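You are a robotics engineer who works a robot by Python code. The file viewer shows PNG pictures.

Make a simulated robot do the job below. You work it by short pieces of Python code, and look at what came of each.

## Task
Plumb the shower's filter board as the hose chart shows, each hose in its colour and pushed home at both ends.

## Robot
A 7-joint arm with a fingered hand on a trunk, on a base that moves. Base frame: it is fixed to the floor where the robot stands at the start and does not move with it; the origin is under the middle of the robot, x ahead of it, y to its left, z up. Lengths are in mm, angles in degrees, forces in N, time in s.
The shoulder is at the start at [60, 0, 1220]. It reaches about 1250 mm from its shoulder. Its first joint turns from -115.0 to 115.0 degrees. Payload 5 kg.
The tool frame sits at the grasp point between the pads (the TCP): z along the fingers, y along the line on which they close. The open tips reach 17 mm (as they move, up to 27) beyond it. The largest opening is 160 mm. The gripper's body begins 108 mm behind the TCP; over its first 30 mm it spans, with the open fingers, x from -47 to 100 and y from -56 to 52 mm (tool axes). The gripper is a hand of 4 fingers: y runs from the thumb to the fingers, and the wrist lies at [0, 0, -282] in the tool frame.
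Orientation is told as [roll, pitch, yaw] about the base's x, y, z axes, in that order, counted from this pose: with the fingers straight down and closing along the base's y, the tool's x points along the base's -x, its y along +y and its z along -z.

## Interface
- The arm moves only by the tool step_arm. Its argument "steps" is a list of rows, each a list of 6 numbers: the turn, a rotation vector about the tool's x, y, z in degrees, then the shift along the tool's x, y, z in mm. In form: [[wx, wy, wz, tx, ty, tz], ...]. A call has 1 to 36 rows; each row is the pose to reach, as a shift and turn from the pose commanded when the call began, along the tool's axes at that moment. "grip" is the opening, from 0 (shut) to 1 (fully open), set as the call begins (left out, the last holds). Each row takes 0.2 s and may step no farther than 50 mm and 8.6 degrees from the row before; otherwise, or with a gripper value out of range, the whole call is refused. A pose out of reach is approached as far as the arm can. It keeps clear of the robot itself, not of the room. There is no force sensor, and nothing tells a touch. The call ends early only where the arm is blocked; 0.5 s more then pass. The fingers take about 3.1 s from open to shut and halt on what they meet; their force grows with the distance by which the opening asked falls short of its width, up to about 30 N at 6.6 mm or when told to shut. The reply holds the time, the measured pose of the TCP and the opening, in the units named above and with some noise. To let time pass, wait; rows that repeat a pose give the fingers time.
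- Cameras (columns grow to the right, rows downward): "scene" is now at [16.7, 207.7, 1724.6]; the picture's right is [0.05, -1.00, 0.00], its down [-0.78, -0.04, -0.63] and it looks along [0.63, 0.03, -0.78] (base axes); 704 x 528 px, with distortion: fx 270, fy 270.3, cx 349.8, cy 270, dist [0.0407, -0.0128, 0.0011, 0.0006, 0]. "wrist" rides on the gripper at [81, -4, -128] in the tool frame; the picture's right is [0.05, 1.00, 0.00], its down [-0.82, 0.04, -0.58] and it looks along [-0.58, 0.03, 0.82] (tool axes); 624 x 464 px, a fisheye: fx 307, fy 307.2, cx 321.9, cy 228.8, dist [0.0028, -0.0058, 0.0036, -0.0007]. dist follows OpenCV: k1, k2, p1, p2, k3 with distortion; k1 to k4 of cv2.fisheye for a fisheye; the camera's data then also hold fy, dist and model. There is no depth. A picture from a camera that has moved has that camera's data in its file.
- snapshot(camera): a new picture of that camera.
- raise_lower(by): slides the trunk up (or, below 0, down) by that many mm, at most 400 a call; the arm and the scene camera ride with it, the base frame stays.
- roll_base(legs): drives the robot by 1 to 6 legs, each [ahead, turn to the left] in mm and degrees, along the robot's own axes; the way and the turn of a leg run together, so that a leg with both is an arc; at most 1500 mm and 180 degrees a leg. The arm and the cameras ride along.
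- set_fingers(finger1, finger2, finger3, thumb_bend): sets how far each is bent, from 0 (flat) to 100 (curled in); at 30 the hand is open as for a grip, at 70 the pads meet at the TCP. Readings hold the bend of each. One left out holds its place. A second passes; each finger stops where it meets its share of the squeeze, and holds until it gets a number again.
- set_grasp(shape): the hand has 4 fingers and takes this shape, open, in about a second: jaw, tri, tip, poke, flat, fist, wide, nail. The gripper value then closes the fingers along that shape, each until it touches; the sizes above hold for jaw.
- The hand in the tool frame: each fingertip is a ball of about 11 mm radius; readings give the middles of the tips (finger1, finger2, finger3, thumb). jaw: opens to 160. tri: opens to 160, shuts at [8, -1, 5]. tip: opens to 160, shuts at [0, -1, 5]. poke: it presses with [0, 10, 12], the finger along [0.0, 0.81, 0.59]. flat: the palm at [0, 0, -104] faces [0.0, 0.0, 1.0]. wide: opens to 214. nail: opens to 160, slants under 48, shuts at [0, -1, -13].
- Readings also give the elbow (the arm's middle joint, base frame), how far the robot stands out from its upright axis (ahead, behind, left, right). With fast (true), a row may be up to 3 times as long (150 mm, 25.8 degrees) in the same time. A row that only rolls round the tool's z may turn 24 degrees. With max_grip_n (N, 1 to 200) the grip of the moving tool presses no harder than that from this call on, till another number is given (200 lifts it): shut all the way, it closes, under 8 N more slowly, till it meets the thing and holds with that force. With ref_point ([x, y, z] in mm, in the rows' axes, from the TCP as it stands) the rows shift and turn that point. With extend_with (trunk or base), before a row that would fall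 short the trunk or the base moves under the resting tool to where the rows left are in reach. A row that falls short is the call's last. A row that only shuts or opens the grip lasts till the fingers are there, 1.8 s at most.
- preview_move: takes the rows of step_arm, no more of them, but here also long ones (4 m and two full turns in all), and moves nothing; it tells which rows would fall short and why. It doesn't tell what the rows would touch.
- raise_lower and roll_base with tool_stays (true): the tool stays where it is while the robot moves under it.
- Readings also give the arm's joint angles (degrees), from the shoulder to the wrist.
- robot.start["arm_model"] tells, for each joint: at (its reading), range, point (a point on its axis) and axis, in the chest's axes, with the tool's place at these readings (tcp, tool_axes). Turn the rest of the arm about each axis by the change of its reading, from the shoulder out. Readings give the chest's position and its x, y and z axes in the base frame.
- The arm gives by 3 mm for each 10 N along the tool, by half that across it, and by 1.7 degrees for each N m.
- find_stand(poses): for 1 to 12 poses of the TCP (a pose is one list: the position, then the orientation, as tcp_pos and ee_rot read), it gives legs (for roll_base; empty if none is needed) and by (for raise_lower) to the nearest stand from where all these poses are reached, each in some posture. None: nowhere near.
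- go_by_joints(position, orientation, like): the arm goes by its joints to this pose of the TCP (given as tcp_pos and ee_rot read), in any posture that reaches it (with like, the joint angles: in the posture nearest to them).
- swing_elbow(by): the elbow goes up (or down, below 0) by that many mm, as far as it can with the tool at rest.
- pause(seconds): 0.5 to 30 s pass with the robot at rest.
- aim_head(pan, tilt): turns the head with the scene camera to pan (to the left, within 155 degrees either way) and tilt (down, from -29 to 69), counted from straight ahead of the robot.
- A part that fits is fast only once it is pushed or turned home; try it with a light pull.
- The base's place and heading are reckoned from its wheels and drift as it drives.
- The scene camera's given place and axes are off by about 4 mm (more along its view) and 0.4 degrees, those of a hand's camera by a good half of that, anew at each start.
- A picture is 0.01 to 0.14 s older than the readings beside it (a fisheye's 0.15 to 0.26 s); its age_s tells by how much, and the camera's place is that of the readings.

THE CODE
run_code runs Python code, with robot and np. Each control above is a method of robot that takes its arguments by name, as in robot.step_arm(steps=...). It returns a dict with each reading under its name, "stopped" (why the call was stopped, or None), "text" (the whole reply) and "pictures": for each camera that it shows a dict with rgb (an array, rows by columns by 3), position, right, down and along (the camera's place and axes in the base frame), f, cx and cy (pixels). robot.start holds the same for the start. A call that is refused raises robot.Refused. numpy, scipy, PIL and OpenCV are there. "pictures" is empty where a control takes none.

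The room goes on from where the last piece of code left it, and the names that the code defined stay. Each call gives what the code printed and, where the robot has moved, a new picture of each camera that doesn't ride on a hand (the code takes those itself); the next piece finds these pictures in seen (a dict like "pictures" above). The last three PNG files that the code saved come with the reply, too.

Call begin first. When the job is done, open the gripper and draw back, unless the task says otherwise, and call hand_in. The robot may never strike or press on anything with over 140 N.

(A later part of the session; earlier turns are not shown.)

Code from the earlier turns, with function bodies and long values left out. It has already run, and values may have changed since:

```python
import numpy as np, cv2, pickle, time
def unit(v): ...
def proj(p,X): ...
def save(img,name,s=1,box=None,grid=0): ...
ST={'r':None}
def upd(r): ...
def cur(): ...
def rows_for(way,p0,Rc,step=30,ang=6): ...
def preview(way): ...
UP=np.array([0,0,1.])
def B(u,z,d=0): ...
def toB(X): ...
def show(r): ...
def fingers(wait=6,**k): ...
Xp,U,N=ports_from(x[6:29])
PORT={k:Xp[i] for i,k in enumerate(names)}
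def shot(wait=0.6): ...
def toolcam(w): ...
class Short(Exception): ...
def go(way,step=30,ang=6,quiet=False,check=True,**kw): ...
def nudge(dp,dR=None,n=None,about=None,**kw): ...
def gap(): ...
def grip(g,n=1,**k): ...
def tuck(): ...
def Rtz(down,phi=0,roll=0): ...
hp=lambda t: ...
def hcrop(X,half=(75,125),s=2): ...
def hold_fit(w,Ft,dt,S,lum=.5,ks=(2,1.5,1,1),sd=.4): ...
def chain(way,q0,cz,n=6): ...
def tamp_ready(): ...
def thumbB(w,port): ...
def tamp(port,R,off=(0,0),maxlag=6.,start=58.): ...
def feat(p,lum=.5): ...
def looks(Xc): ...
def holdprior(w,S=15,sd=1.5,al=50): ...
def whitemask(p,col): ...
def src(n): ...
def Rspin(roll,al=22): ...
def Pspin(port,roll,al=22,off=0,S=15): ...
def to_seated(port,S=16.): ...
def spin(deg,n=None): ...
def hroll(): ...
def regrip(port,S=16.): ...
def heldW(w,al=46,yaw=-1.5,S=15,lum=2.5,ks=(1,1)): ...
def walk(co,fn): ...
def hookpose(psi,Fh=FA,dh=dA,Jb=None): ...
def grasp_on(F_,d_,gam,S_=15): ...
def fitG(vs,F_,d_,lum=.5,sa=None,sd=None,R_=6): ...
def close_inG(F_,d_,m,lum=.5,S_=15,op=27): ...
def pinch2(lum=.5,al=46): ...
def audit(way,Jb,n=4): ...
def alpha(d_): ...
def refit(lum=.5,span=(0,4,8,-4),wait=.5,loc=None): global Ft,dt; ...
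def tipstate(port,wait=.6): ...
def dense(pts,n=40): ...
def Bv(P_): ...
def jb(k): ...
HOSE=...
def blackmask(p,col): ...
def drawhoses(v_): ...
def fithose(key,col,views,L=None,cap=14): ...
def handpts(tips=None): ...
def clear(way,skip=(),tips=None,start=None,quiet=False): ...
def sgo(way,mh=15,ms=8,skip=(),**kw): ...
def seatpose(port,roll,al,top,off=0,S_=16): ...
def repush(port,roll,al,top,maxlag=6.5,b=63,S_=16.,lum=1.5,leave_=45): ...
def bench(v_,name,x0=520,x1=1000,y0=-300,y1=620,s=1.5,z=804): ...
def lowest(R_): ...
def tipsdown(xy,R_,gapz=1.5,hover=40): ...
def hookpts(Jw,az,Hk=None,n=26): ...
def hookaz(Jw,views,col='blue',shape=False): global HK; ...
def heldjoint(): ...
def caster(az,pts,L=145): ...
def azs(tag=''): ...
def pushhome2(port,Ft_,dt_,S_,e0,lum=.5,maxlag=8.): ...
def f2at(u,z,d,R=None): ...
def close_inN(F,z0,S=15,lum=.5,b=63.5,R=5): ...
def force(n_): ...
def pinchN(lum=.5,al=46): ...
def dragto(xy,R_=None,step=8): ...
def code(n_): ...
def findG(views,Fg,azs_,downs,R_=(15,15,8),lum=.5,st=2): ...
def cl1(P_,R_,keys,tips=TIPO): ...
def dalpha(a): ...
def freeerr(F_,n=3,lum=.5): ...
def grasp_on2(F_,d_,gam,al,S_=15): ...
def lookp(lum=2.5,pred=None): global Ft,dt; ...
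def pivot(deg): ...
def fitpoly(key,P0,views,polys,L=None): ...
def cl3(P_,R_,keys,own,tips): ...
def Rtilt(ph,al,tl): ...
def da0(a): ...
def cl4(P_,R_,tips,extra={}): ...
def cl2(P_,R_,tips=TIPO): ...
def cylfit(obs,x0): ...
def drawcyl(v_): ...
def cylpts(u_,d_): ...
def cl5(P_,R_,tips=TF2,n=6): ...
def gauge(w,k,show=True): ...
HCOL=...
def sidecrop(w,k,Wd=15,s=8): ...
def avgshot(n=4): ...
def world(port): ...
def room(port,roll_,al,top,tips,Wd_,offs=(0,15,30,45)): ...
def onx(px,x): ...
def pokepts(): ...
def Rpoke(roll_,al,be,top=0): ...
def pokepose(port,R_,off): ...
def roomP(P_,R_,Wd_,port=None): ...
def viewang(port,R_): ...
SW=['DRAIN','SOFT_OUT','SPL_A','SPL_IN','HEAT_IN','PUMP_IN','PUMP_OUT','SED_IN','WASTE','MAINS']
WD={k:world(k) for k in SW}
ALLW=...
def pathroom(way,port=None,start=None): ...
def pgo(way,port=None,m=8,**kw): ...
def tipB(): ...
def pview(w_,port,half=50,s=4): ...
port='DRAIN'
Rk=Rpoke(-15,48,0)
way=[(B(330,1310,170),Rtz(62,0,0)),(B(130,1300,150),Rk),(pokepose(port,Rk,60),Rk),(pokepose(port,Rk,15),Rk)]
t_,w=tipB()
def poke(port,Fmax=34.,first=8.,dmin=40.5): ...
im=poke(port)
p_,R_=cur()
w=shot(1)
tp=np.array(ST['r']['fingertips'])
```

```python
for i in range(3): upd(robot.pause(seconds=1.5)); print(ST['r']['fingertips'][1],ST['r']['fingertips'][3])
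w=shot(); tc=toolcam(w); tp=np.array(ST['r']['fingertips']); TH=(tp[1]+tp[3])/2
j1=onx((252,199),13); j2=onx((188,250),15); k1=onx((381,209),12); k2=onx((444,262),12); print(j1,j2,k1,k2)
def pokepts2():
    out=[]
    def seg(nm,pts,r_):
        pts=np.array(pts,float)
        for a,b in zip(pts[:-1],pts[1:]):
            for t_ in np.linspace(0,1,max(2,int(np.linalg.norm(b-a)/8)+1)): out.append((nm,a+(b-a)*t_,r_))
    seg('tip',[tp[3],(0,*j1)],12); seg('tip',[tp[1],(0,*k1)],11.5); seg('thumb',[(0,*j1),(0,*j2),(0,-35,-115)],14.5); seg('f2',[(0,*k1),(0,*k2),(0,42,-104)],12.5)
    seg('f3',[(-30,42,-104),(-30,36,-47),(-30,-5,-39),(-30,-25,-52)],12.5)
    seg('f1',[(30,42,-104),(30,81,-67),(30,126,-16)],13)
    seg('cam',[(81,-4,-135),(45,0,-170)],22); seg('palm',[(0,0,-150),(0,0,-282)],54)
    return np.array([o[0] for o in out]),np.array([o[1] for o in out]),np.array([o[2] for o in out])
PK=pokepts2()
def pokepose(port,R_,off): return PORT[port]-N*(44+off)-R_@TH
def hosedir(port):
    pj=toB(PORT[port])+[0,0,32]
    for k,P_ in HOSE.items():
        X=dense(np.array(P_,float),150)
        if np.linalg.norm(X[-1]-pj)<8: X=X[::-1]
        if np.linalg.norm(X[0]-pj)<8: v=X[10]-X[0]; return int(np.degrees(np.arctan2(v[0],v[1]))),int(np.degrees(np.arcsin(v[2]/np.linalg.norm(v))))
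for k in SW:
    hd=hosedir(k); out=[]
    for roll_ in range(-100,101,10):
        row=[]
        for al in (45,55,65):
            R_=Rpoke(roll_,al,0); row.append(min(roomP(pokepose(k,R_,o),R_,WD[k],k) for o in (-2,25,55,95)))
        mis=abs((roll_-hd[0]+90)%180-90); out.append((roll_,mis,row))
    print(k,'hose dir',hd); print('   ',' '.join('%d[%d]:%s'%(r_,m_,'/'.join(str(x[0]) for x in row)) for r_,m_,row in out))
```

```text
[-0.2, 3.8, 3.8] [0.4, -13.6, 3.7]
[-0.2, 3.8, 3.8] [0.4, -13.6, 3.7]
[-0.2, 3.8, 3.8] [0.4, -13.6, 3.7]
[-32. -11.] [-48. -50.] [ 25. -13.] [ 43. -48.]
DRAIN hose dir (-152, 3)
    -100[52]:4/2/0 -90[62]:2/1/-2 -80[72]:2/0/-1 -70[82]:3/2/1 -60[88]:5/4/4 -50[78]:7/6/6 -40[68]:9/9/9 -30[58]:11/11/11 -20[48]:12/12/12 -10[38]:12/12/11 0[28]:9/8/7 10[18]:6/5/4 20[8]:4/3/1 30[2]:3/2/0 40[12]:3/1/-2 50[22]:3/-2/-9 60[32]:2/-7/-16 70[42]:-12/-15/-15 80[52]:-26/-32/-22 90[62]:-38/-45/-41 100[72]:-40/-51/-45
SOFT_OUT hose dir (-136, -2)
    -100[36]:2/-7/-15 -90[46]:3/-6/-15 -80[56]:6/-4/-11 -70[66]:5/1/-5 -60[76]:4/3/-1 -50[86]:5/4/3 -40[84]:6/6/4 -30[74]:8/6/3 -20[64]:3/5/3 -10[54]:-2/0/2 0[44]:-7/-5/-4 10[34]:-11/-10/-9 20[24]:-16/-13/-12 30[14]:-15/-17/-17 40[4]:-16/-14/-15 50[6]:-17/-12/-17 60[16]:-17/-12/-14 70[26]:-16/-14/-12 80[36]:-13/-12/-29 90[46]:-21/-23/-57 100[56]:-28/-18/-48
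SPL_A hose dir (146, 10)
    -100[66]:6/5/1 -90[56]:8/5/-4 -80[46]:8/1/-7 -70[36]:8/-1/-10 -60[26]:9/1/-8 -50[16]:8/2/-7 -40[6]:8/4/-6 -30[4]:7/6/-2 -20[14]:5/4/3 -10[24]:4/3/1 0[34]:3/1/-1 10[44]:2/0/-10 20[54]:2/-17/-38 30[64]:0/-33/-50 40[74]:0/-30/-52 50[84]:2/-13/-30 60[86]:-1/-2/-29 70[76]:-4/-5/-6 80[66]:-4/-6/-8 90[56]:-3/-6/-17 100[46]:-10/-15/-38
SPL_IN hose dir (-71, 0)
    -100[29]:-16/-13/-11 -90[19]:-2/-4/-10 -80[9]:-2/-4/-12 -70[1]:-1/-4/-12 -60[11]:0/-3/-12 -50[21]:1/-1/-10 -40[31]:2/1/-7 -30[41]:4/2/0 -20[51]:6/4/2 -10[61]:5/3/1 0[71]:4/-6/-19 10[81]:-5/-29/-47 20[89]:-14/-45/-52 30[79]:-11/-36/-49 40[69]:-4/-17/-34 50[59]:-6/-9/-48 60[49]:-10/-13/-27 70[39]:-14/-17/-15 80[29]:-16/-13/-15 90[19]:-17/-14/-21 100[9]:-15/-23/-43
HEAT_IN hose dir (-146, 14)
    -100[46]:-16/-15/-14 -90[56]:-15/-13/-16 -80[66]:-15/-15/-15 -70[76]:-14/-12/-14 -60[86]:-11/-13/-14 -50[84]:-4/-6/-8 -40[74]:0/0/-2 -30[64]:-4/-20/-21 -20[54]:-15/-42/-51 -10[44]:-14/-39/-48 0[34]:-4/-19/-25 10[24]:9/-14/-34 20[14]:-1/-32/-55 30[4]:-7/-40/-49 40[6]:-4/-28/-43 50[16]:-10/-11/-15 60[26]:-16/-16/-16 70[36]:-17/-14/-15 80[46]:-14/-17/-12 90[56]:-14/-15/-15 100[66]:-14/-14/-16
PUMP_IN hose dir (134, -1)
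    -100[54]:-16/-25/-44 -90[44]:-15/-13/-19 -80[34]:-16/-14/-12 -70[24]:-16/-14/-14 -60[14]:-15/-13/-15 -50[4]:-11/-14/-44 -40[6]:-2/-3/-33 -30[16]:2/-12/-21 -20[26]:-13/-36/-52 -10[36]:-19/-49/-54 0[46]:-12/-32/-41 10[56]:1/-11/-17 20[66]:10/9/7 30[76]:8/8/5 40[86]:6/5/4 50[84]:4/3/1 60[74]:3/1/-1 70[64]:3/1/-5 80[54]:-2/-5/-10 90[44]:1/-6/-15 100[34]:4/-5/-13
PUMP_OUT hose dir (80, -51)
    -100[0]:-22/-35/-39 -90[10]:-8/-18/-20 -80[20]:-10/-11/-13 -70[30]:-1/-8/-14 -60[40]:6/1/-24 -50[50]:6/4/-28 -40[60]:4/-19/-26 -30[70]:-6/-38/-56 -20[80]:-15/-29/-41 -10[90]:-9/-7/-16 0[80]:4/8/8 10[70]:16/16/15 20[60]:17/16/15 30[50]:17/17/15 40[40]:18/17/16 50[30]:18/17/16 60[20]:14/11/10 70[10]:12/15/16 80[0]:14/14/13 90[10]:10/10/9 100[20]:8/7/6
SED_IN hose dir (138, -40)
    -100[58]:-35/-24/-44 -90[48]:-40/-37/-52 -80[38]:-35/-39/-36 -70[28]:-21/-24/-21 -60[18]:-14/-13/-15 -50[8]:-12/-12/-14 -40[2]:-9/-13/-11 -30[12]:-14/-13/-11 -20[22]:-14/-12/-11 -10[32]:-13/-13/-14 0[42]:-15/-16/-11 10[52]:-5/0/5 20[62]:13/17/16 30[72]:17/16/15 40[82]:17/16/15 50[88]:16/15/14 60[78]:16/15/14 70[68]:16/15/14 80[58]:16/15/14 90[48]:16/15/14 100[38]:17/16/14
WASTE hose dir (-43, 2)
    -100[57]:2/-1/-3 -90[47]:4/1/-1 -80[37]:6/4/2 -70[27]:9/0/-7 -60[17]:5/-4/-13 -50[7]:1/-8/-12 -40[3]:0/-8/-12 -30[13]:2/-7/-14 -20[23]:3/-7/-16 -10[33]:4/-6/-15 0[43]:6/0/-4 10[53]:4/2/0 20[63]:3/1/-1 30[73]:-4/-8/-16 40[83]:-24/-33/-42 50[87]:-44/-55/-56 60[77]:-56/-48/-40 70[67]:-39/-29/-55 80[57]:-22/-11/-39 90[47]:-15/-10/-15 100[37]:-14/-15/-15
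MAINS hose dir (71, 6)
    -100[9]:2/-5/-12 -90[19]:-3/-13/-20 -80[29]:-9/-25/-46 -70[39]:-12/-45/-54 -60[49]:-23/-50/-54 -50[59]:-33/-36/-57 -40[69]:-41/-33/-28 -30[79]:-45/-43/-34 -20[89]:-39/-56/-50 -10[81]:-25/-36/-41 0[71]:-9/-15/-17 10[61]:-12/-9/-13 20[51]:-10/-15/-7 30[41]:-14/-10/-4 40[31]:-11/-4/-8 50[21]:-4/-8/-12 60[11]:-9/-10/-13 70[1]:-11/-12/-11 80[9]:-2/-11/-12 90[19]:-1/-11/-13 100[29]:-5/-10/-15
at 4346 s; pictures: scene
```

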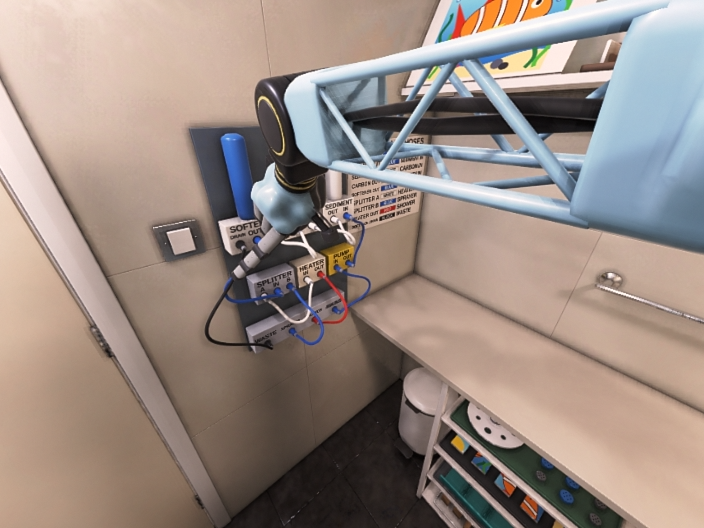

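```python
def gauge2(w,k):
    import io,contextlib
    f=io.StringIO()
    with contextlib.redirect_stdout(f): im=gauge(w,k)
    s=f.getvalue().split(); return im,float(s[2]),int(s[4]),int(s[6])
def occluded(w,k):
    P=PORT[k]; c=w['position']; a=unit((c-P)-N*((c-P)@N)); b=np.cross(a,N); bad=False
    q=proj(w,P)
    if not(25<q[0]<600 and 14<q[1]<390) or np.hypot(q[0]-322,q[1]-229)>295: return True
    nm,Pt,rr=handpts(w['tips']); keep=[i for i in range(len(nm)) if nm[i] not in('cam','palm')]
    X=np.vstack([Bv(ALLW[0]),(w['tcp']+Pt@w['R'].T)[keep]]); rad=np.r_[ALLW[1],rr[keep]+3]
    own=np.r_[np.linalg.norm((ALLW[0]-toB(P))[:,:2],axis=1)<9,np.zeros(len(keep),bool)]&(np.r_[ALLW[0][:,2],np.zeros(len(keep))]<45)
    for T_ in (P+a*9,P+a*6+b*8,P+a*6-b*8):
        d_=unit(T_-c); t=(X-c)@d_; D_=np.linalg.norm(X-c-t[:,None]*d_,axis=1)
        if ((D_<rad+2.5)&(t<np.linalg.norm(T_-c))&~own).any(): return True
    return False
GA={k:[] for k in HCOL}
def survey(w,amin=34,amax=58,dmax=430,store=GA):
    for k in HCOL:
        c=w['position']-PORT[k]; an=np.degrees(np.arccos(-unit(c)@N))
        if amin<=an<=amax and np.linalg.norm(c)<dmax and not occluded(w,k): store[k].append(gauge2(w,k))
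def report(store=GA,keys=None,n=6):
    rows=[]
    for k in keys or HCOL:
        v=store[k]; print('%-9s'%k,' '.join('%.1f(%d,%d)'%x[1:] for x in v),'| median %.1f'%np.median([x[1] for x in v]) if v else '')
        if v: v=sorted(v,key=lambda x:x[3])[:n]; rows.append(np.hstack([x[0] for x in v]+[v[0][0]*0]*(n-len(v))))
    return rows
upd(robot.set_grasp(shape='tip')); grip(1.,3,max_grip_n=200); fingers(finger1=0,finger3=0,finger2=5,thumb_bend=5); fingers(finger1=0,finger3=0,finger2=5,thumb_bend=5); show(ST['r'])
Rv=Rtz(72,0,0); full=[]
pts=[(170,1260,150),(130,1200,185),(200,1190,200),(270,1190,205),(340,1190,205),(410,1190,200),(480,1190,185)]
clear([(B(*q),Rv) for q in pts]); print(preview([(B(*q),Rv) for q in pts])[:200])
```

```text
fingers 223.3 [0.0, 5.0, 0.0, 6.0] [[30.2, 124.8, -14.6], [0.0, 121.8, -12.1], [-30.2, 127.3, -17.5], [-0.7, -110.9, -6.9]]
  leg 0 (50, 'thumb', 'w1', [281.0, 1267.0, 152.0]) (125, 'f3', 'top', [43.0, 1286.0, 127.0])
  leg 1 (26, 'thumb', 'w1', [254.0, 1227.0, 175.0]) (129, 'f3', 'top', [38.0, 1279.0, 131.0])
  leg 2 (34, 'thumb', 'w1', [250.0, 1205.0, 189.0]) (165, 'f3', 'top', [55.0, 1218.0, 173.0])
  leg 3 (50, 'thumb', 'w2', [372.0, 1197.0, 207.0]) (166, 'f3', 'top', [90.0, 1216.0, 178.0])
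  leg 4 (38, 'f3', 'w1', [219.0, 1223.0, 184.0]) (170, 'f3', 'top', [213.0, 1216.0, 182.0])
  leg 5 (26, 'f3', 'w1', [248.0, 1216.0, 179.0]) (165, 'f3', 'top', [283.0, 1216.0, 177.0])
  leg 6 (10, 'f3', 'w2', [353.0, 1216.0, 162.0]) (150, 'f3', 'top', [353.0, 1216.0, 162.0])
every row is in reach
fingertips at the last pose, as now bent (base frame): [[382.0, 354.0, 1196.0], [389.0, 383.0, 1202.0], [385.0, 410.0, 1216.0], [620.0, 367.0, 1197.0]]
at 4352 s; pictures: scene
```

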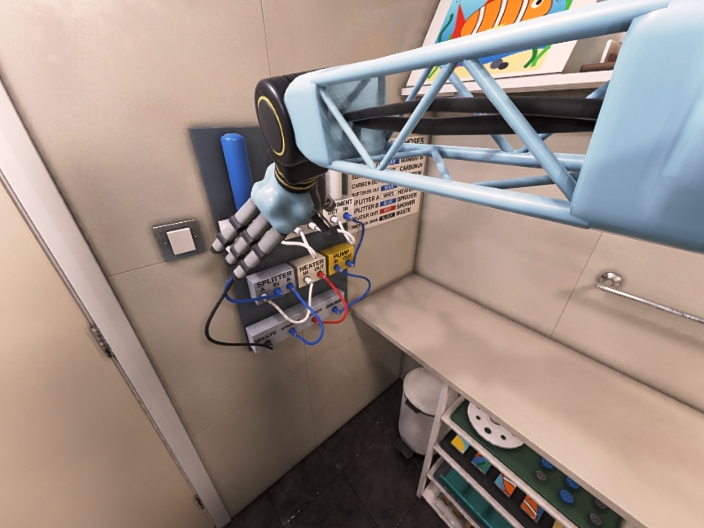

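```python
Rv=Rtz(58,0,0)
for u_ in (130,175,220,265,310,355,400,445,490):
    sgo([(B(u_,1272,95),Rv)],step=15,mh=22,ms=20); w=avgshot(2); survey(w)
rows=report(n=5); save(np.vstack([np.hstack(rows[i:i+2]+[rows[0]*0]*(2-len(rows[i:i+2]))) for i in range(0,len(rows),2)]),'a.png',.8)
```

```text
PUMP_OUT  -0.9(53,384) -0.9(52,374) -1.0(51,368) -1.0(51,368) | median -0.9
SED_IN    -0.8(56,415) -1.5(39,296) | median -1.1
MAINS      
PUMP_IN   -0.6(56,413) -0.6(54,395) -1.0(51,369) -1.0(52,370) -1.0(52,376) | median -1.0
DRAIN     2.6(34,278) 2.3(39,296) 2.1(44,323) | median 2.3
WASTE      
SPL_A     -0.1(52,370) -0.1(51,369) -0.1(52,375) 0.0(53,384) | median -0.1
HEAT_IN   0.8(55,403) 0.8(51,368) 0.7(52,370) 0.7(52,376) 0.6(55,399) | median 0.7
HEAT_OUT  -0.0(54,387) 0.9(52,376) -0.2(52,371) 1.0(52,373) -0.2(55,396) | median 0.0
SHOWER     
SOFT_OUT  2.2(40,299) | median 2.2
SPL_IN    -1.0(52,374) -1.0(51,369) -1.0(52,369) -0.7(55,405) -0.7(57,424) | median -1.0
SPL_B     -0.4(53,383) -0.9(52,373) -0.7(52,378) -0.6(54,391) -0.7(55,405) | median -0.7
SPRAYER    
CARB_OUT  -1.2(39,296) -1.2(37,288) -0.9(42,311) | median -1.2
SOFT_IN   -0.9(35,281) -0.7(40,302) | median -0.8
SED_OUT   -1.3(38,293) | median -1.3
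CARB_IN   -1.6(34,278) -1.1(36,286) -0.9(42,307) | median -1.1
at 4376 s; pictures: scene, a.png
```

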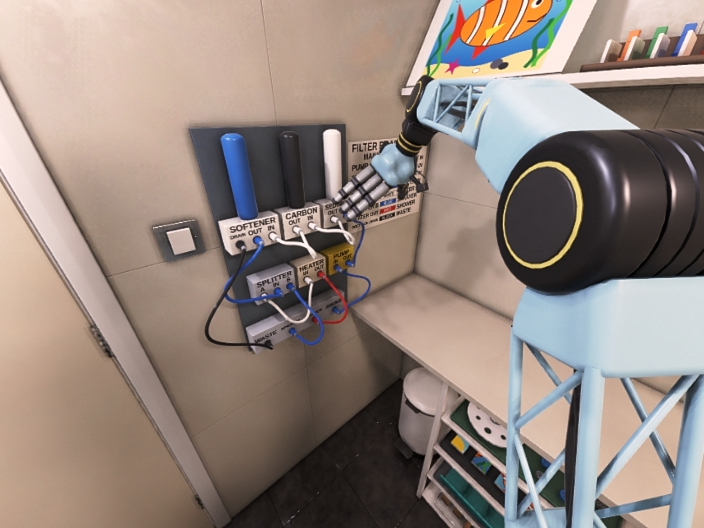

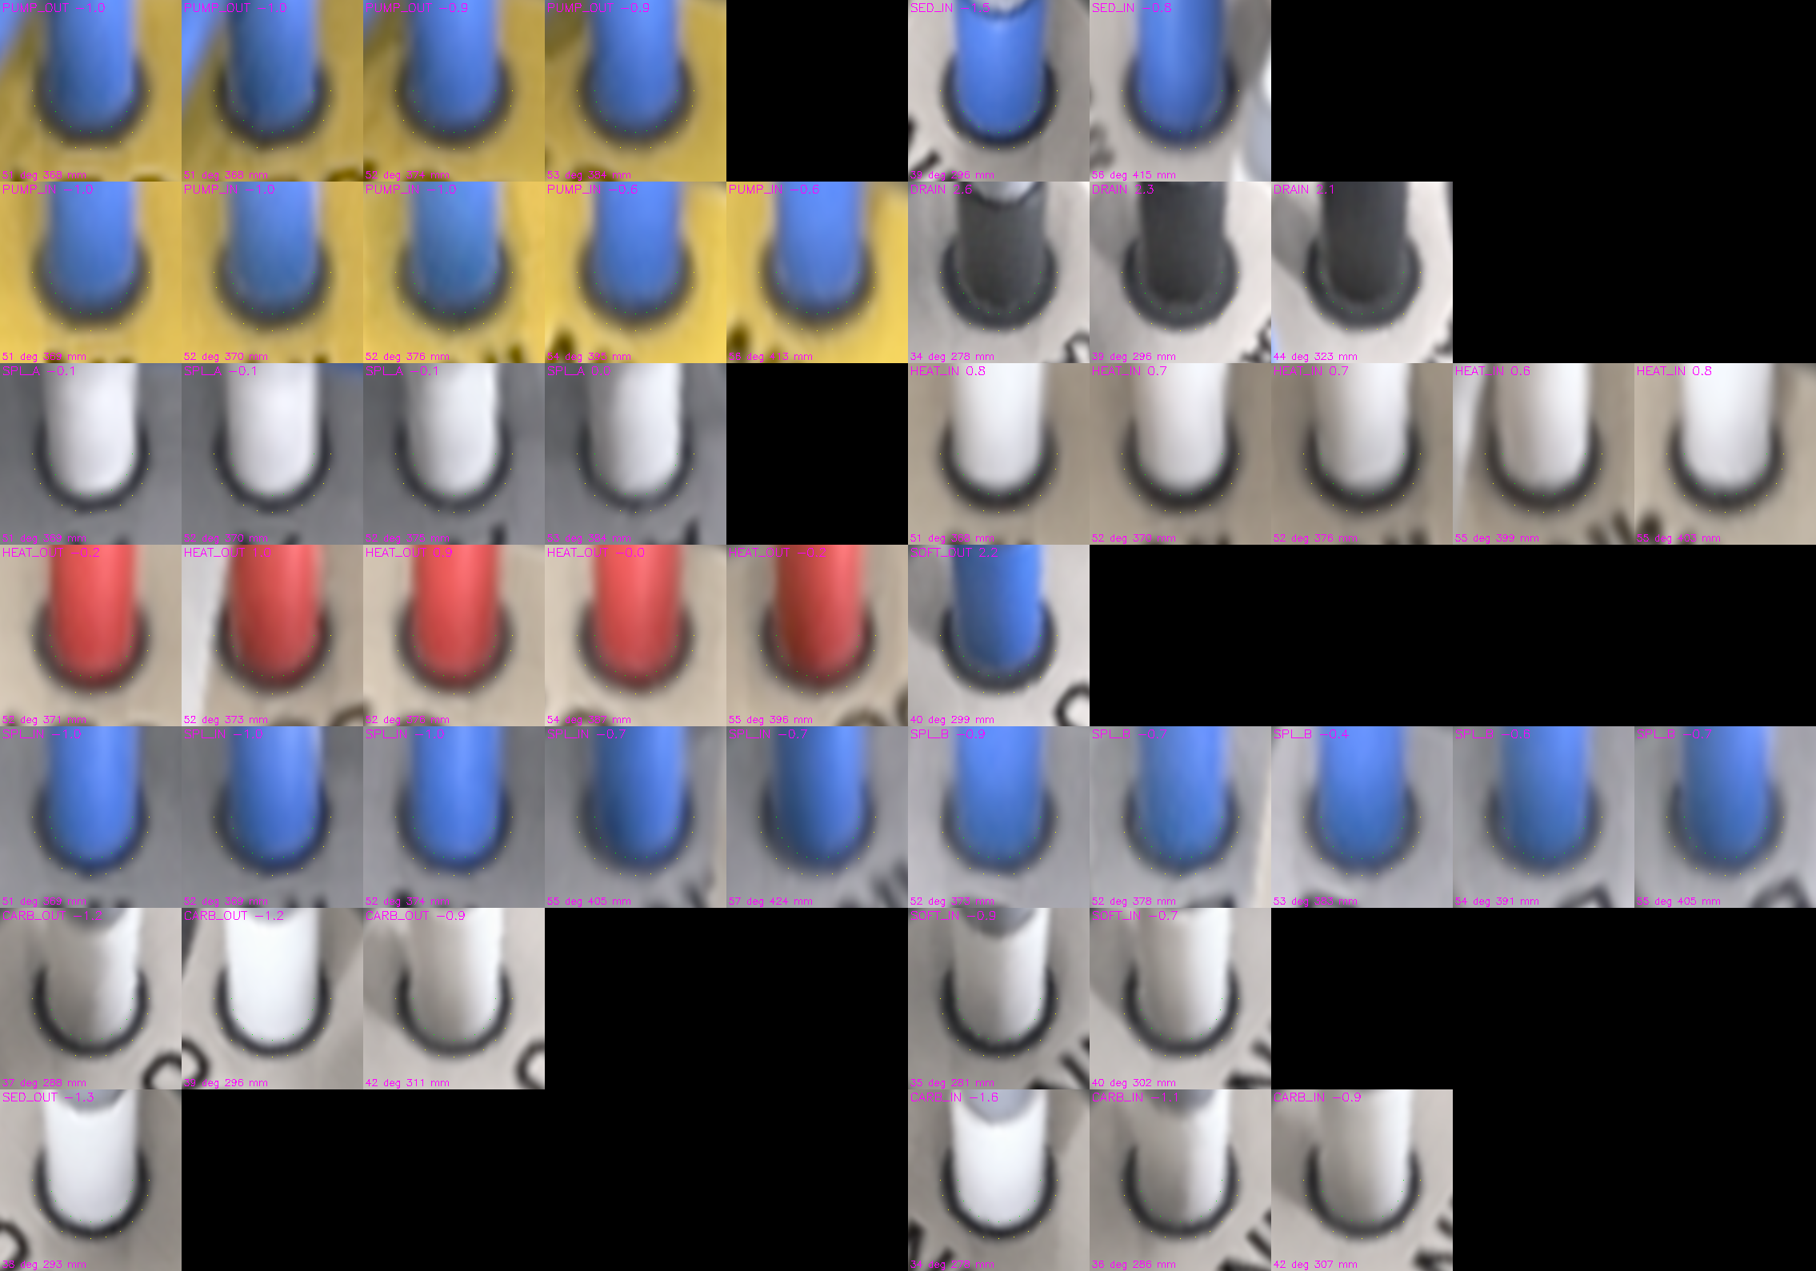

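```python
Rv=Rtz(80,0,0)
way=[(B(500,1260,200),Rtz(72,0,0)),(B(500,1150,235),Rv),(B(480,1040,215),Rv)]+[(B(u_,1040,215),Rv) for u_ in (420,360,300,240,180,120)]
clear(way); print(preview(way)[:250])
```

```text
leg 0 (30, 'f1', 'w2', [366.0, 1267.0, 137.0]) (79, 'f3', 'top', [363.0, 1300.0, 87.0])
  leg 1 (41, 'f3', 'w2', [373.0, 1220.0, 195.0]) (167, 'f3', 'top', [373.0, 1277.0, 179.0])
  leg 2 (58, 'f3', 'w2', [384.0, 1179.0, 209.0]) (176, 'f3', 'mid', [353.0, 1062.0, 188.0])
  leg 3 (56, 'palm', 'w2', [420.0, 1188.0, 241.0]) (176, 'f3', 'mid', [343.0, 1062.0, 188.0])
  leg 4 (46, 'palm', 'w2', [370.0, 1188.0, 241.0]) (176, 'f3', 'mid', [283.0, 1062.0, 188.0])
  leg 5 (49, 'palm', 'w2', [350.0, 1188.0, 241.0]) (176, 'f3', 'mid', [223.0, 1062.0, 188.0])
  leg 6 (48, 'palm', 'w1', [250.0, 1188.0, 241.0]) (176, 'f3', 'mid', [163.0, 1062.0, 188.0])
  leg 7 (49, 'palm', 'w1', [230.0, 1188.0, 241.0]) (178, 'f3', 'mid', [103.0, 1062.0, 188.0])
  leg 8 (73, 'palm', 'w1', [170.0, 1188.0, 241.0]) (189, 'palm', 'top', [170.0, 1188.0, 241.0])
every row is in reach
fingertips at the last pose, as now bent (base frame): [[24.0, 348.0, 1051.0], [30.0, 378.0, 1053.0], [26.0, 407.0, 1063.0], [261.0, 361.0, 1048.0]]
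at 4376 s; pictures: scene
```

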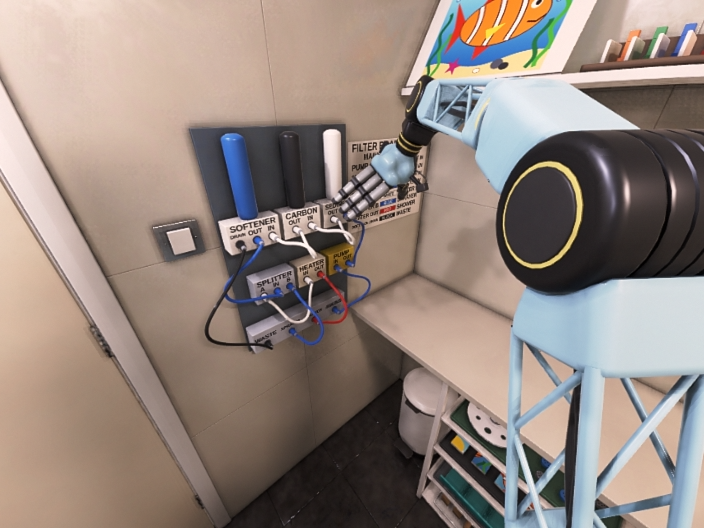

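```python
sgo(way[:2],step=18,mh=22,ms=20)
for u_ in (480,420,360,300,240,180,120):
    sgo([(B(u_,1040,198),Rv)],step=15,mh=22,ms=20); w=avgshot(3); survey(w,amin=32,dmax=450)
rows=report(keys=['MAINS','SHOWER','SPRAYER','WASTE','HEAT_IN','HEAT_OUT'],n=5); save(np.vstack(rows),'a.png',1.); save(w['rgb'],'b.png',1.3)
```

```text
MAINS     -0.9(44,413) -1.3(42,405) 0.1(43,405) -1.2(46,433) | median -1.1
SHOWER    -0.7(47,440) -0.4(45,420) -1.3(43,408) -0.3(42,402) -0.4(43,410) 0.1(48,447) | median -0.4
SPRAYER   -1.2(46,428) -1.4(42,405) -1.4(43,405) -1.3(44,418) | median -1.4
WASTE     -1.2(47,435) -1.3(44,418) -1.4(43,405) -1.4(42,407) | median -1.4
HEAT_IN   0.8(55,403) 0.8(51,368) 0.7(52,370) 0.7(52,376) 0.6(55,399) | median 0.7
HEAT_OUT  -0.0(54,387) 0.9(52,376) -0.2(52,371) 1.0(52,373) -0.2(55,396) | median 0.0
at 4403 s; pictures: scene, a.png, b.png
```

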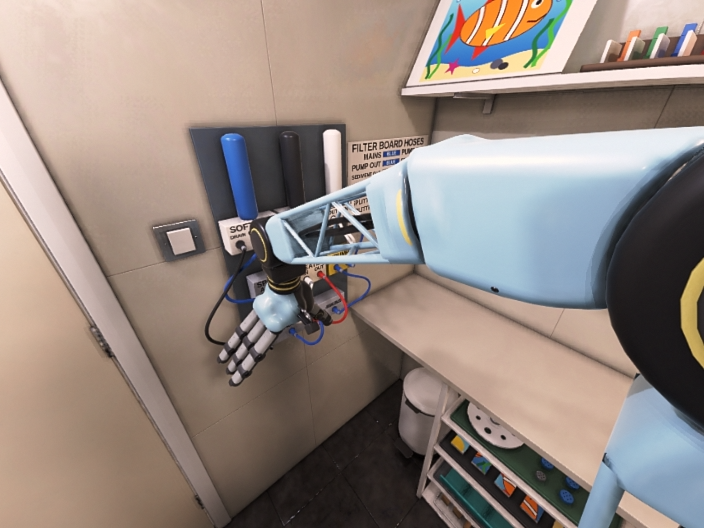

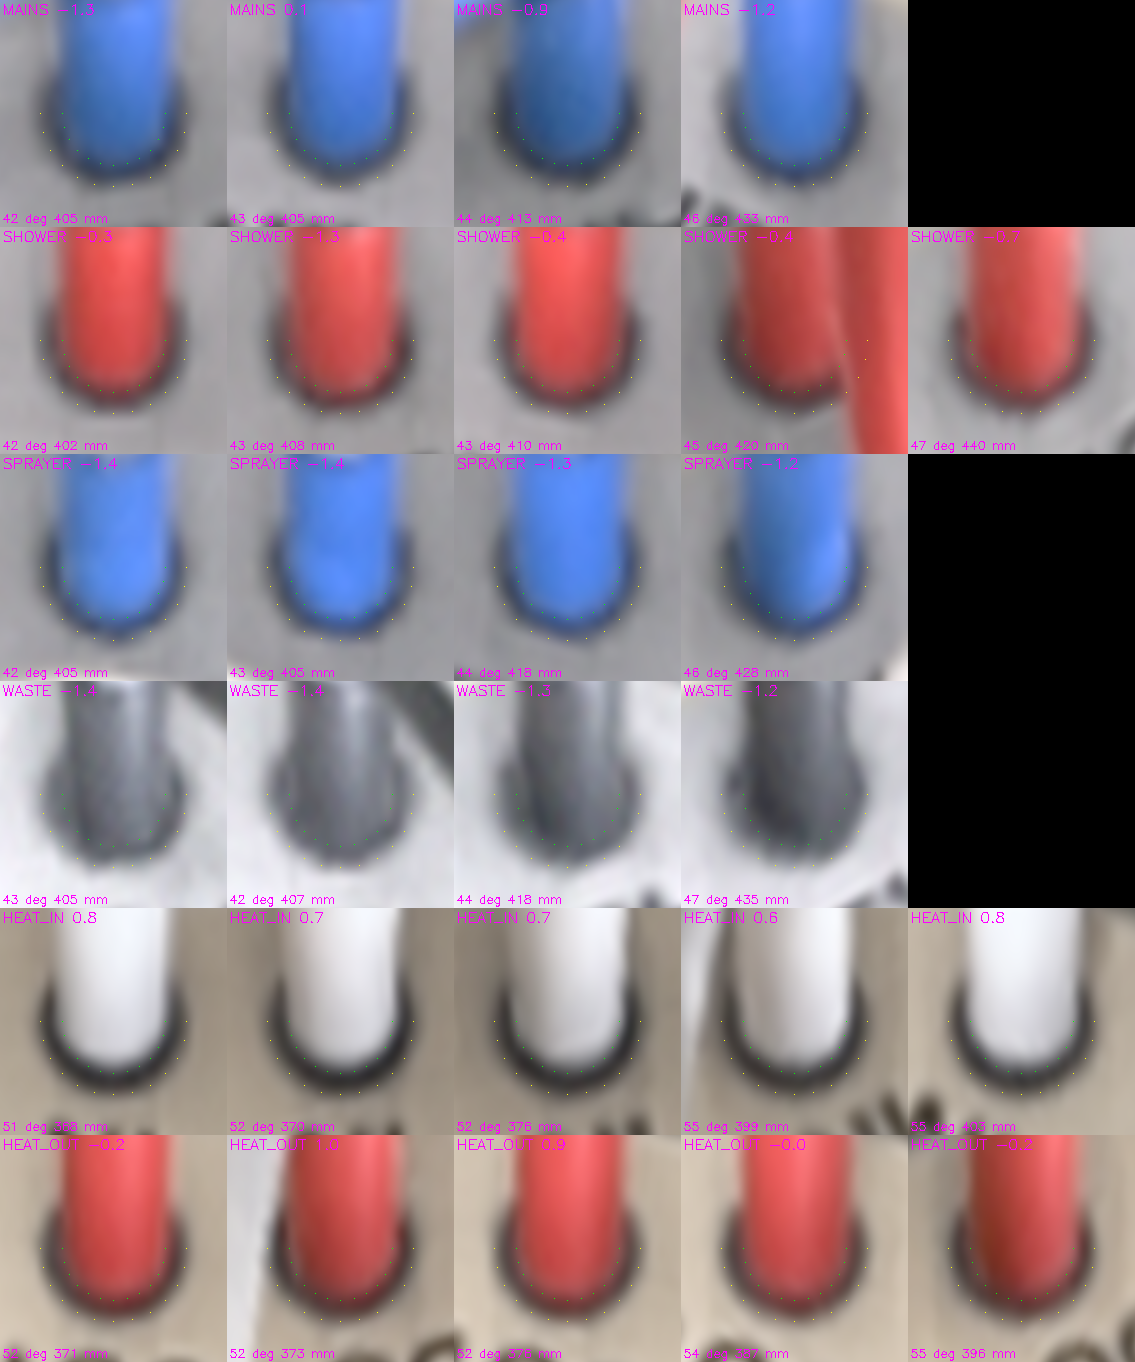

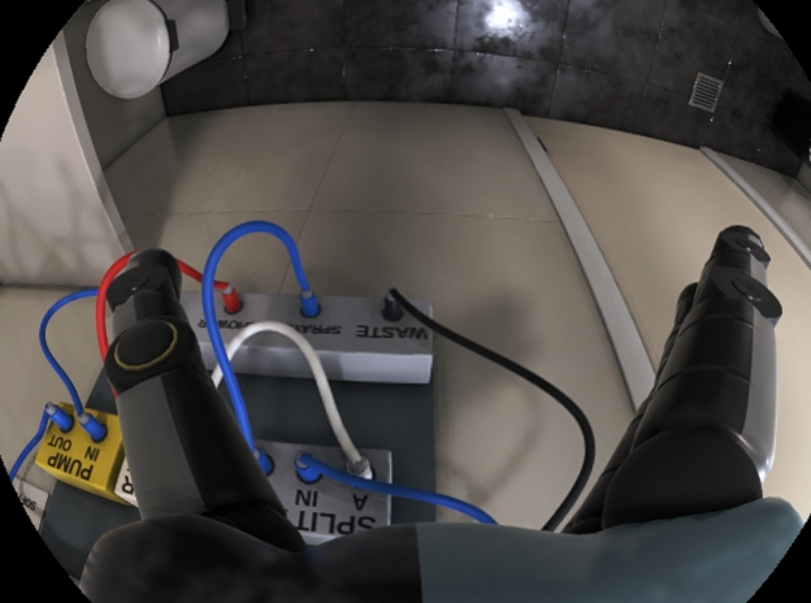

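```python
sgo([(B(110,1100,215),Rv),(B(110,1240,200),Rtz(65,0,0))],step=18,mh=22,ms=20)
def closedtips():
    global TH,tp,PK
    upd(robot.set_grasp(shape='tip')); grip(0,3,max_grip_n=30); upd(robot.pause(seconds=2.5)); grip(0,2,max_grip_n=30)
    tuck(); upd(robot.pause(seconds=2.)); tp=np.array(ST['r']['fingertips']); TH=(tp[1]+tp[3])/2; PK=pokepts2(); print(tp[[1,3]],gap())
closedtips()
port='DRAIN'; Rk=Rpoke(-5,58,0); print([roomP(pokepose(port,Rk,o),Rk,WD[port],port) for o in (-5,20,50)])
way=[(pokepose(port,Rk,70),Rk),(pokepose(port,Rk,14),Rk)]
print(preview(way+[(pokepose(port,Rk,-15),Rk)])[:50]); pgo(way,port)
def tipB():
    w_=shot(.5); return toB(w_['tcp']+w_['R']@(w_['tips'][3]+w_['tips'][1])/2),w_
t_,w=tipB(); print(t_-toB(PORT[port])); save(pview(w,port,50,6),'b.png'); save(w['rgb'],'a.png',1.3)
```

```text
fingers 125.6 [1.0, 72.0, 100.0, 72.0] [[30.1, 125.4, -16.3], [0.1, 6.3, 6.5], [-30.0, -24.5, -52.0], [0.6, -9.7, 2.8]]
[[ -0.6   3.1   4. ]
 [ -0.3 -13.1   4.3]] 16.205554603283403
[(8, 'thumb', 'plug SOFT_OUT'), (25, 'tip', 'blue2'), (47, 'thumb', 'w1')]
every row is in reach
fingertips at the last pose,
  room [(57, 'thumb', 'w1'), (21, 'tip', 'blue2')]
[ 0.52 -0.38 59.25]
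at 4427 s; pictures: scene, b.png, a.png
```

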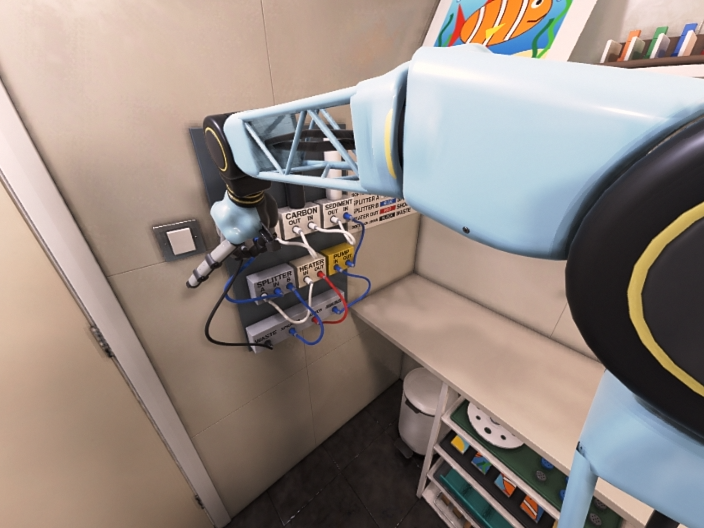

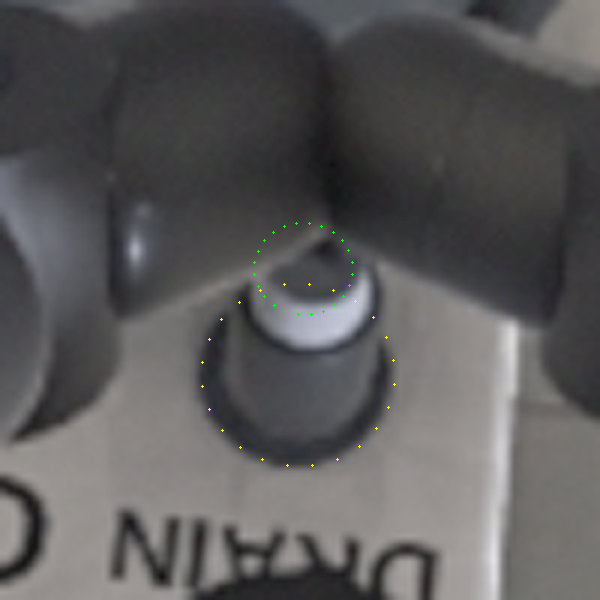

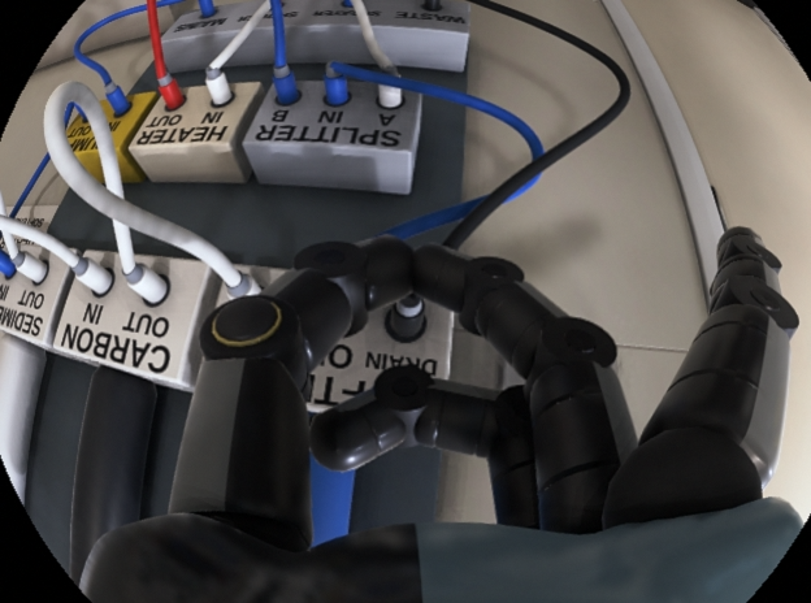

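```python
def poke(port,Fmax=34.,first=9.,dmin=40.,lat=5.,s=4):
    p0,R_=cur(); P=toB(PORT[port]); cz=(R_[:,2]@N)**2; comp=(3*cz+1.5*(1-cz))/10
    v_=[tipB() for i in range(3)]; c0=np.mean([x[1]['tcp']@N for x in v_]); t0=np.mean([x[0] for x in v_],0); ims=[pview(v_[-1][1],port,40,s)]; wb_=v_[-1][1]
    cmd=0
    for i in range(16):
        s_=first if i==0 else 2.; cmd+=s_; go([(p0+N*cmd,R_)],step=4,quiet=True)
        v_=[tipB() for i in range(2)]; t_=np.mean([x[0] for x in v_],0); w_=v_[-1][1]
        lag=cmd-(np.mean([x[1]['tcp']@N for x in v_])-c0); Fe=lag/comp; e_=t_-P
        print('  cmd %4.1f tip %s arm gives %.1f (~%.0f N) f2 %s thumb %s'%(cmd,e_.round(1),lag,Fe,w_['tips'][1].round(1),w_['tips'][3].round(1)))
        if i and Fe>8: ims.append(pview(w_,port,40,s))
        if Fe>Fmax or np.hypot(*e_[:2])>lat or e_[2]<dmin: break
    ims=ims[:1]+ims[1:][-2:]
    go([(p0,R_)],step=5,quiet=True); t_,w_=tipB(); ims.append(pview(w_,port,40,s)); show(ST['r'])
    return np.hstack(ims),wb_,w_
im,wb,wa=poke(port); save(im,'a.png',1.4)
```

```text
cmd  9.0 tip [-0.3 -0.2 49.5] arm gives -0.8 (~-4 N) f2 [-0.6  3.1  4. ] thumb [ -0.3 -13.1   4.3]
  cmd 11.0 tip [-0.1 -0.8 48.8] arm gives 0.5 (~3 N) f2 [-0.6  3.1  4. ] thumb [ -0.3 -13.1   4.3]
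  cmd 13.0 tip [-1.4 -0.  47.4] arm gives 1.1 (~6 N) f2 [-0.6  3.1  4. ] thumb [ -0.3 -13.1   4.3]
  cmd 15.0 tip [-0.1  0.  44. ] arm gives -0.3 (~-1 N) f2 [-0.6  3.1  4. ] thumb [ -0.3 -13.1   4.3]
  cmd 17.0 tip [-0.7 -0.1 43.2] arm gives 0.9 (~5 N) f2 [-0.6  3.1  4. ] thumb [ -0.3 -13.1   4.3]
  cmd 19.0 tip [-0.   1.2 42.6] arm gives 2.3 (~12 N) f2 [-0.6  3.1  4. ] thumb [ -0.3 -13.1   4.3]
  cmd 21.0 tip [-1.6 -0.6 41.5] arm gives 3.1 (~16 N) f2 [0.  4.5 4.3] thumb [ -0.3 -13.1   4.3]
  cmd 23.0 tip [ 0.3 -0.1 40.1] arm gives 3.6 (~18 N) f2 [0.  4.5 4.3] thumb [ -0.3 -13.1   4.3]
  cmd 25.0 tip [ 0.3 -0.2 40.2] arm gives 5.7 (~30 N) f2 [0.  4.5 4.3] thumb [ -0.3 -13.1   4.3]
  cmd 27.0 tip [ 1.5  0.2 38.9] arm gives 5.9 (~30 N) f2 [ 0.  -2.   2.6] thumb [ -0.1 -18.8   4.1]
!! short None 16.3 1.1
clock: 4448.3
tcp_pos: [163.3, 542.4, 1220.8]
ee_rot: [-5.0, -33.0, 89.1]
opening: 137.1
shape: fingers
bend: [1.0, 76.0, 100.0, 36.0]
fingertips: [[30.1, 125.4, -16.3], [-0.2, -4.9, 0.5], [-30.2, -25.4, -52.9], [-0.2, -22.5, 5.4]]
joint angles: [-27.2, 5.5, 15.1, 89.8, -6.8, 52.0, -87.8]
elbow: [116.3, -71.3, 1453.5]
joints allow a turn about the tool's z of: [30.0, -80.0]
trunk travel left (down
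t 4448.3 pos [ 163.3  542.4 1220.8] rot [ -5.  -33.   89.1] open 137.1 q [-27.2   5.5  15.1  89.8  -6.8  52.  -87.8] elbow [ 116.3  -71.3 1453.5] chestz 961.1 stop None
Traceback (most recent call last):
  File "code513", line 15, in <module>
    im,wb,wa=poke(port); save(im,'a.png',1.4)
             ~~~~^^^^^^
  File "code513", line 13, in poke
    go([(p0,R_)],step=5,quiet=True); t_,w_=tipB(); ims.append(pview(w_,port,40,s)); show(ST['r'])
    ~~^^^^^^^^^^^^^^^^^^^^^^^^^^^^^
Short: fell short
at 4448 s; pictures: scene
```

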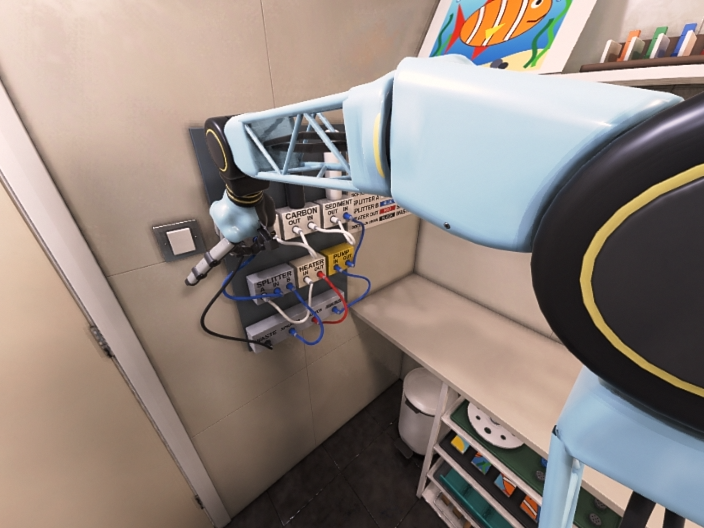

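```python
print(ST['r']['text'][-1200:]); t_,w=tipB(); print(t_-toB(PORT[port]),toB(cur()[0]),w['tips'])
save(w['rgb'],'a.png',1.4); save(pview(w,port,50,6),'b.png'); save(hcrop(B(120,1200,50),(45,45),8),'c.png')
```

```text
clock: 4448.3
tcp_pos: [163.3, 542.4, 1220.8]
ee_rot: [-5.0, -33.0, 89.1]
opening: 137.1
shape: fingers
bend: [1.0, 76.0, 100.0, 36.0]
fingertips: [[30.1, 125.4, -16.3], [-0.2, -4.9, 0.5], [-30.2, -25.4, -52.9], [-0.2, -22.5, 5.4]]
joint angles: [-27.2, 5.5, 15.1, 89.8, -6.8, 52.0, -87.8]
elbow: [116.3, -71.3, 1453.5]
joints allow a turn about the tool's z of: [30.0, -80.0]
trunk travel left (down, up): [-315.0, 675.0]
robot x, y, heading: [59.4, -203.4, 45.4]
stands out: [650.0, 310.0, 540.0, 350.0]
chest position: [57.6, -203.4, 961.1]
chest axes: [[0.7034, 0.7108, -0.0001], [-0.7108, 0.7034, -0.0003], [-0.0001, 0.0003, 1.0]]
head pan, tilt: [0.1, 30.0]
[ 9.24 -0.86 44.7 ] [ 119.1  1221.     46.96] [[ 30.1 125.4 -16.3]
 [ -0.2  -4.9   0.5]
 [-30.2 -25.4 -52.9]
 [ -0.2 -22.5   5.4]]
at 4452 s; pictures: scene, a.png, b.png, c.png
```

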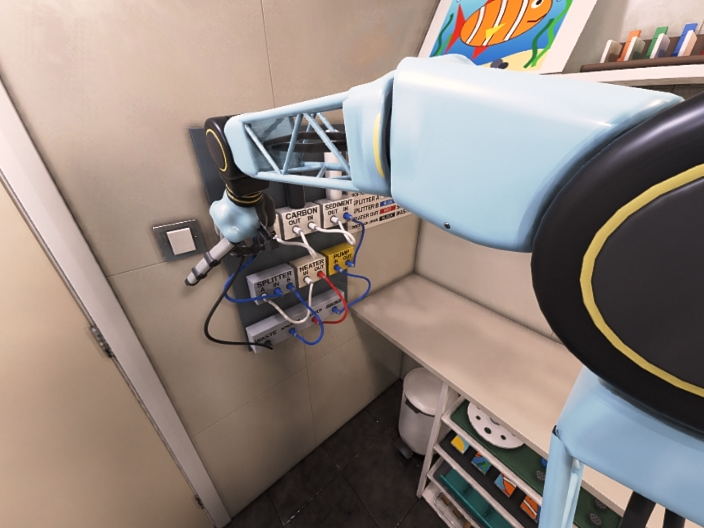

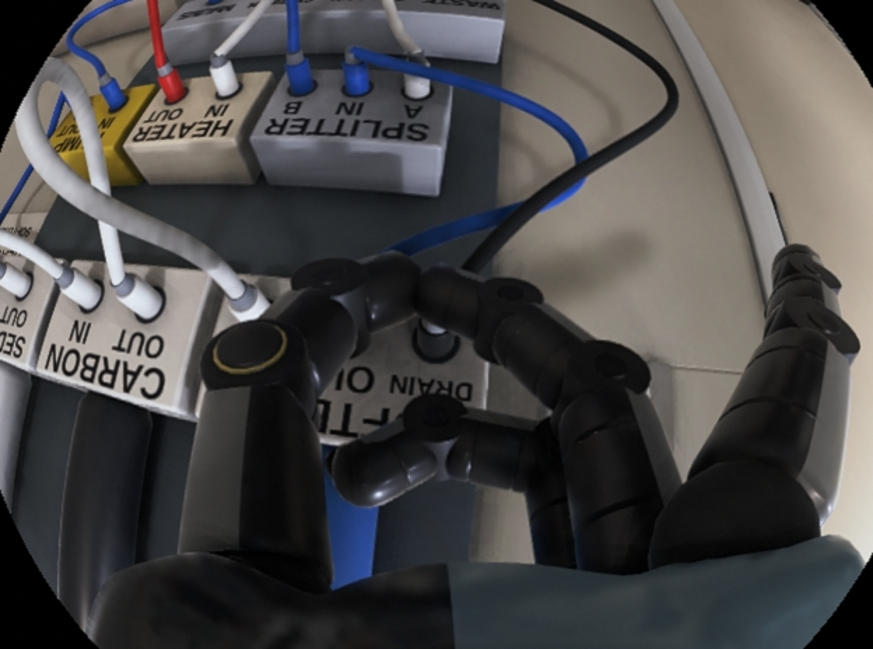

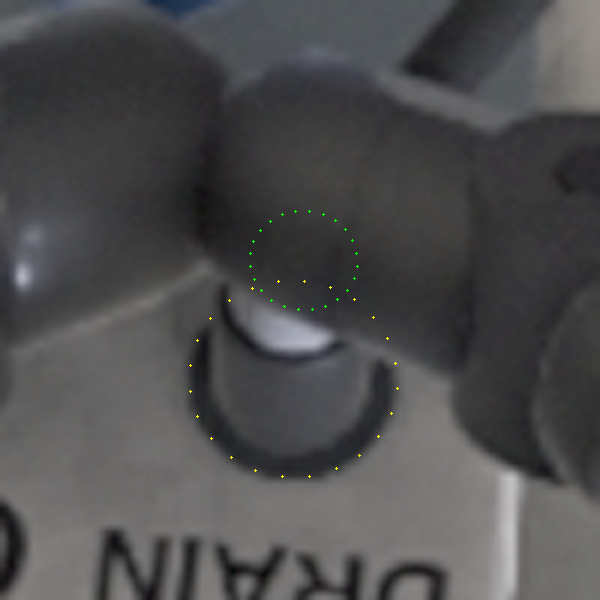

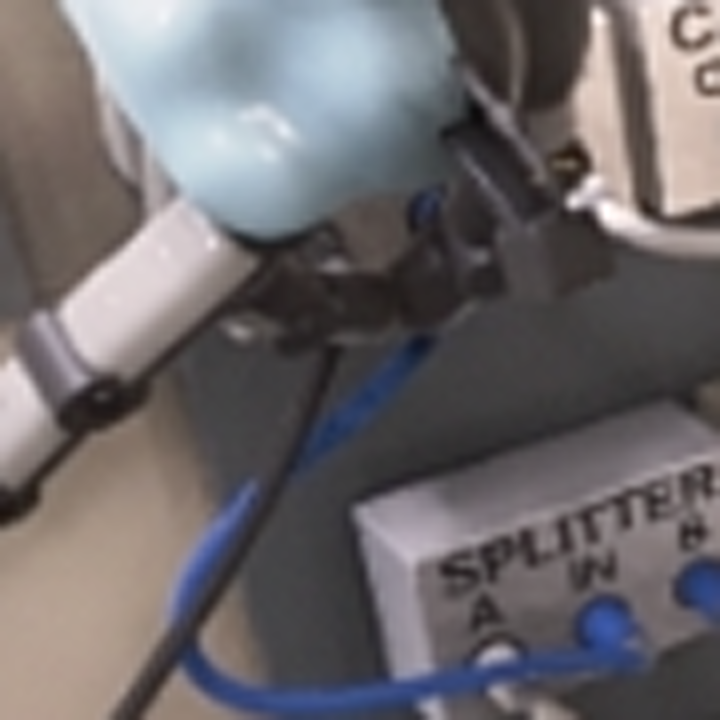

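```python
nudge(-N*18,n=4); t_,w=tipB(); print(t_-toB(PORT[port]),w['tips'][[1,3]].round(1).tolist()); im1=pview(w,port,50,5)
nudge(-N*40+UP*20,n=4); t_,w=tipB(); im2=pview(w,port,50,5)
def poke(port,lagmax=7.5,first=9.,dmin=39.5,lat=5.,s=4):
    p0,R_=cur(); P=toB(PORT[port])
    v_=[tipB() for i in range(3)]; c0=np.mean([x[1]['tcp']@N for x in v_]); ims=[pview(v_[-1][1],port,40,s)]; wb_=v_[-1][1]
    cmd=0
    for i in range(14):
        s_=first if i==0 else 2.; cmd+=s_; nudge(N*s_,n=2 if i==0 else None)
        v_=[tipB() for i in range(2)]; t_=np.mean([x[0] for x in v_],0); w_=v_[-1][1]
        lag=cmd-(np.mean([x[1]['tcp']@N for x in v_])-c0); e_=t_-P
        print('  cmd %4.1f tip %s arm gives %.1f f2 %s thumb %s'%(cmd,e_.round(1),lag,w_['tips'][1].round(1),w_['tips'][3].round(1)))
        if i and lag>1.5: ims.append(pview(w_,port,40,s))
        if lag>lagmax or np.hypot(*e_[:2])>lat or e_[2]<dmin: break
    ims=ims[:1]+ims[1:][:1]+ims[2:][-1:]
    nudge(-N*cmd,n=5); t_,w_=tipB(); ims.append(pview(w_,port,40,s)); show(ST['r'])
    return np.hstack(ims),wb_,w_
save(np.hstack([im1,im2]),'b.png'); save(w['rgb'],'a.png',1.3)
```

```text
[10.28 -0.62 62.01] [[-0.2, -4.9, 0.5], [-0.2, -22.5, 5.4]]
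at 4455 s; pictures: scene, b.png, a.png
```

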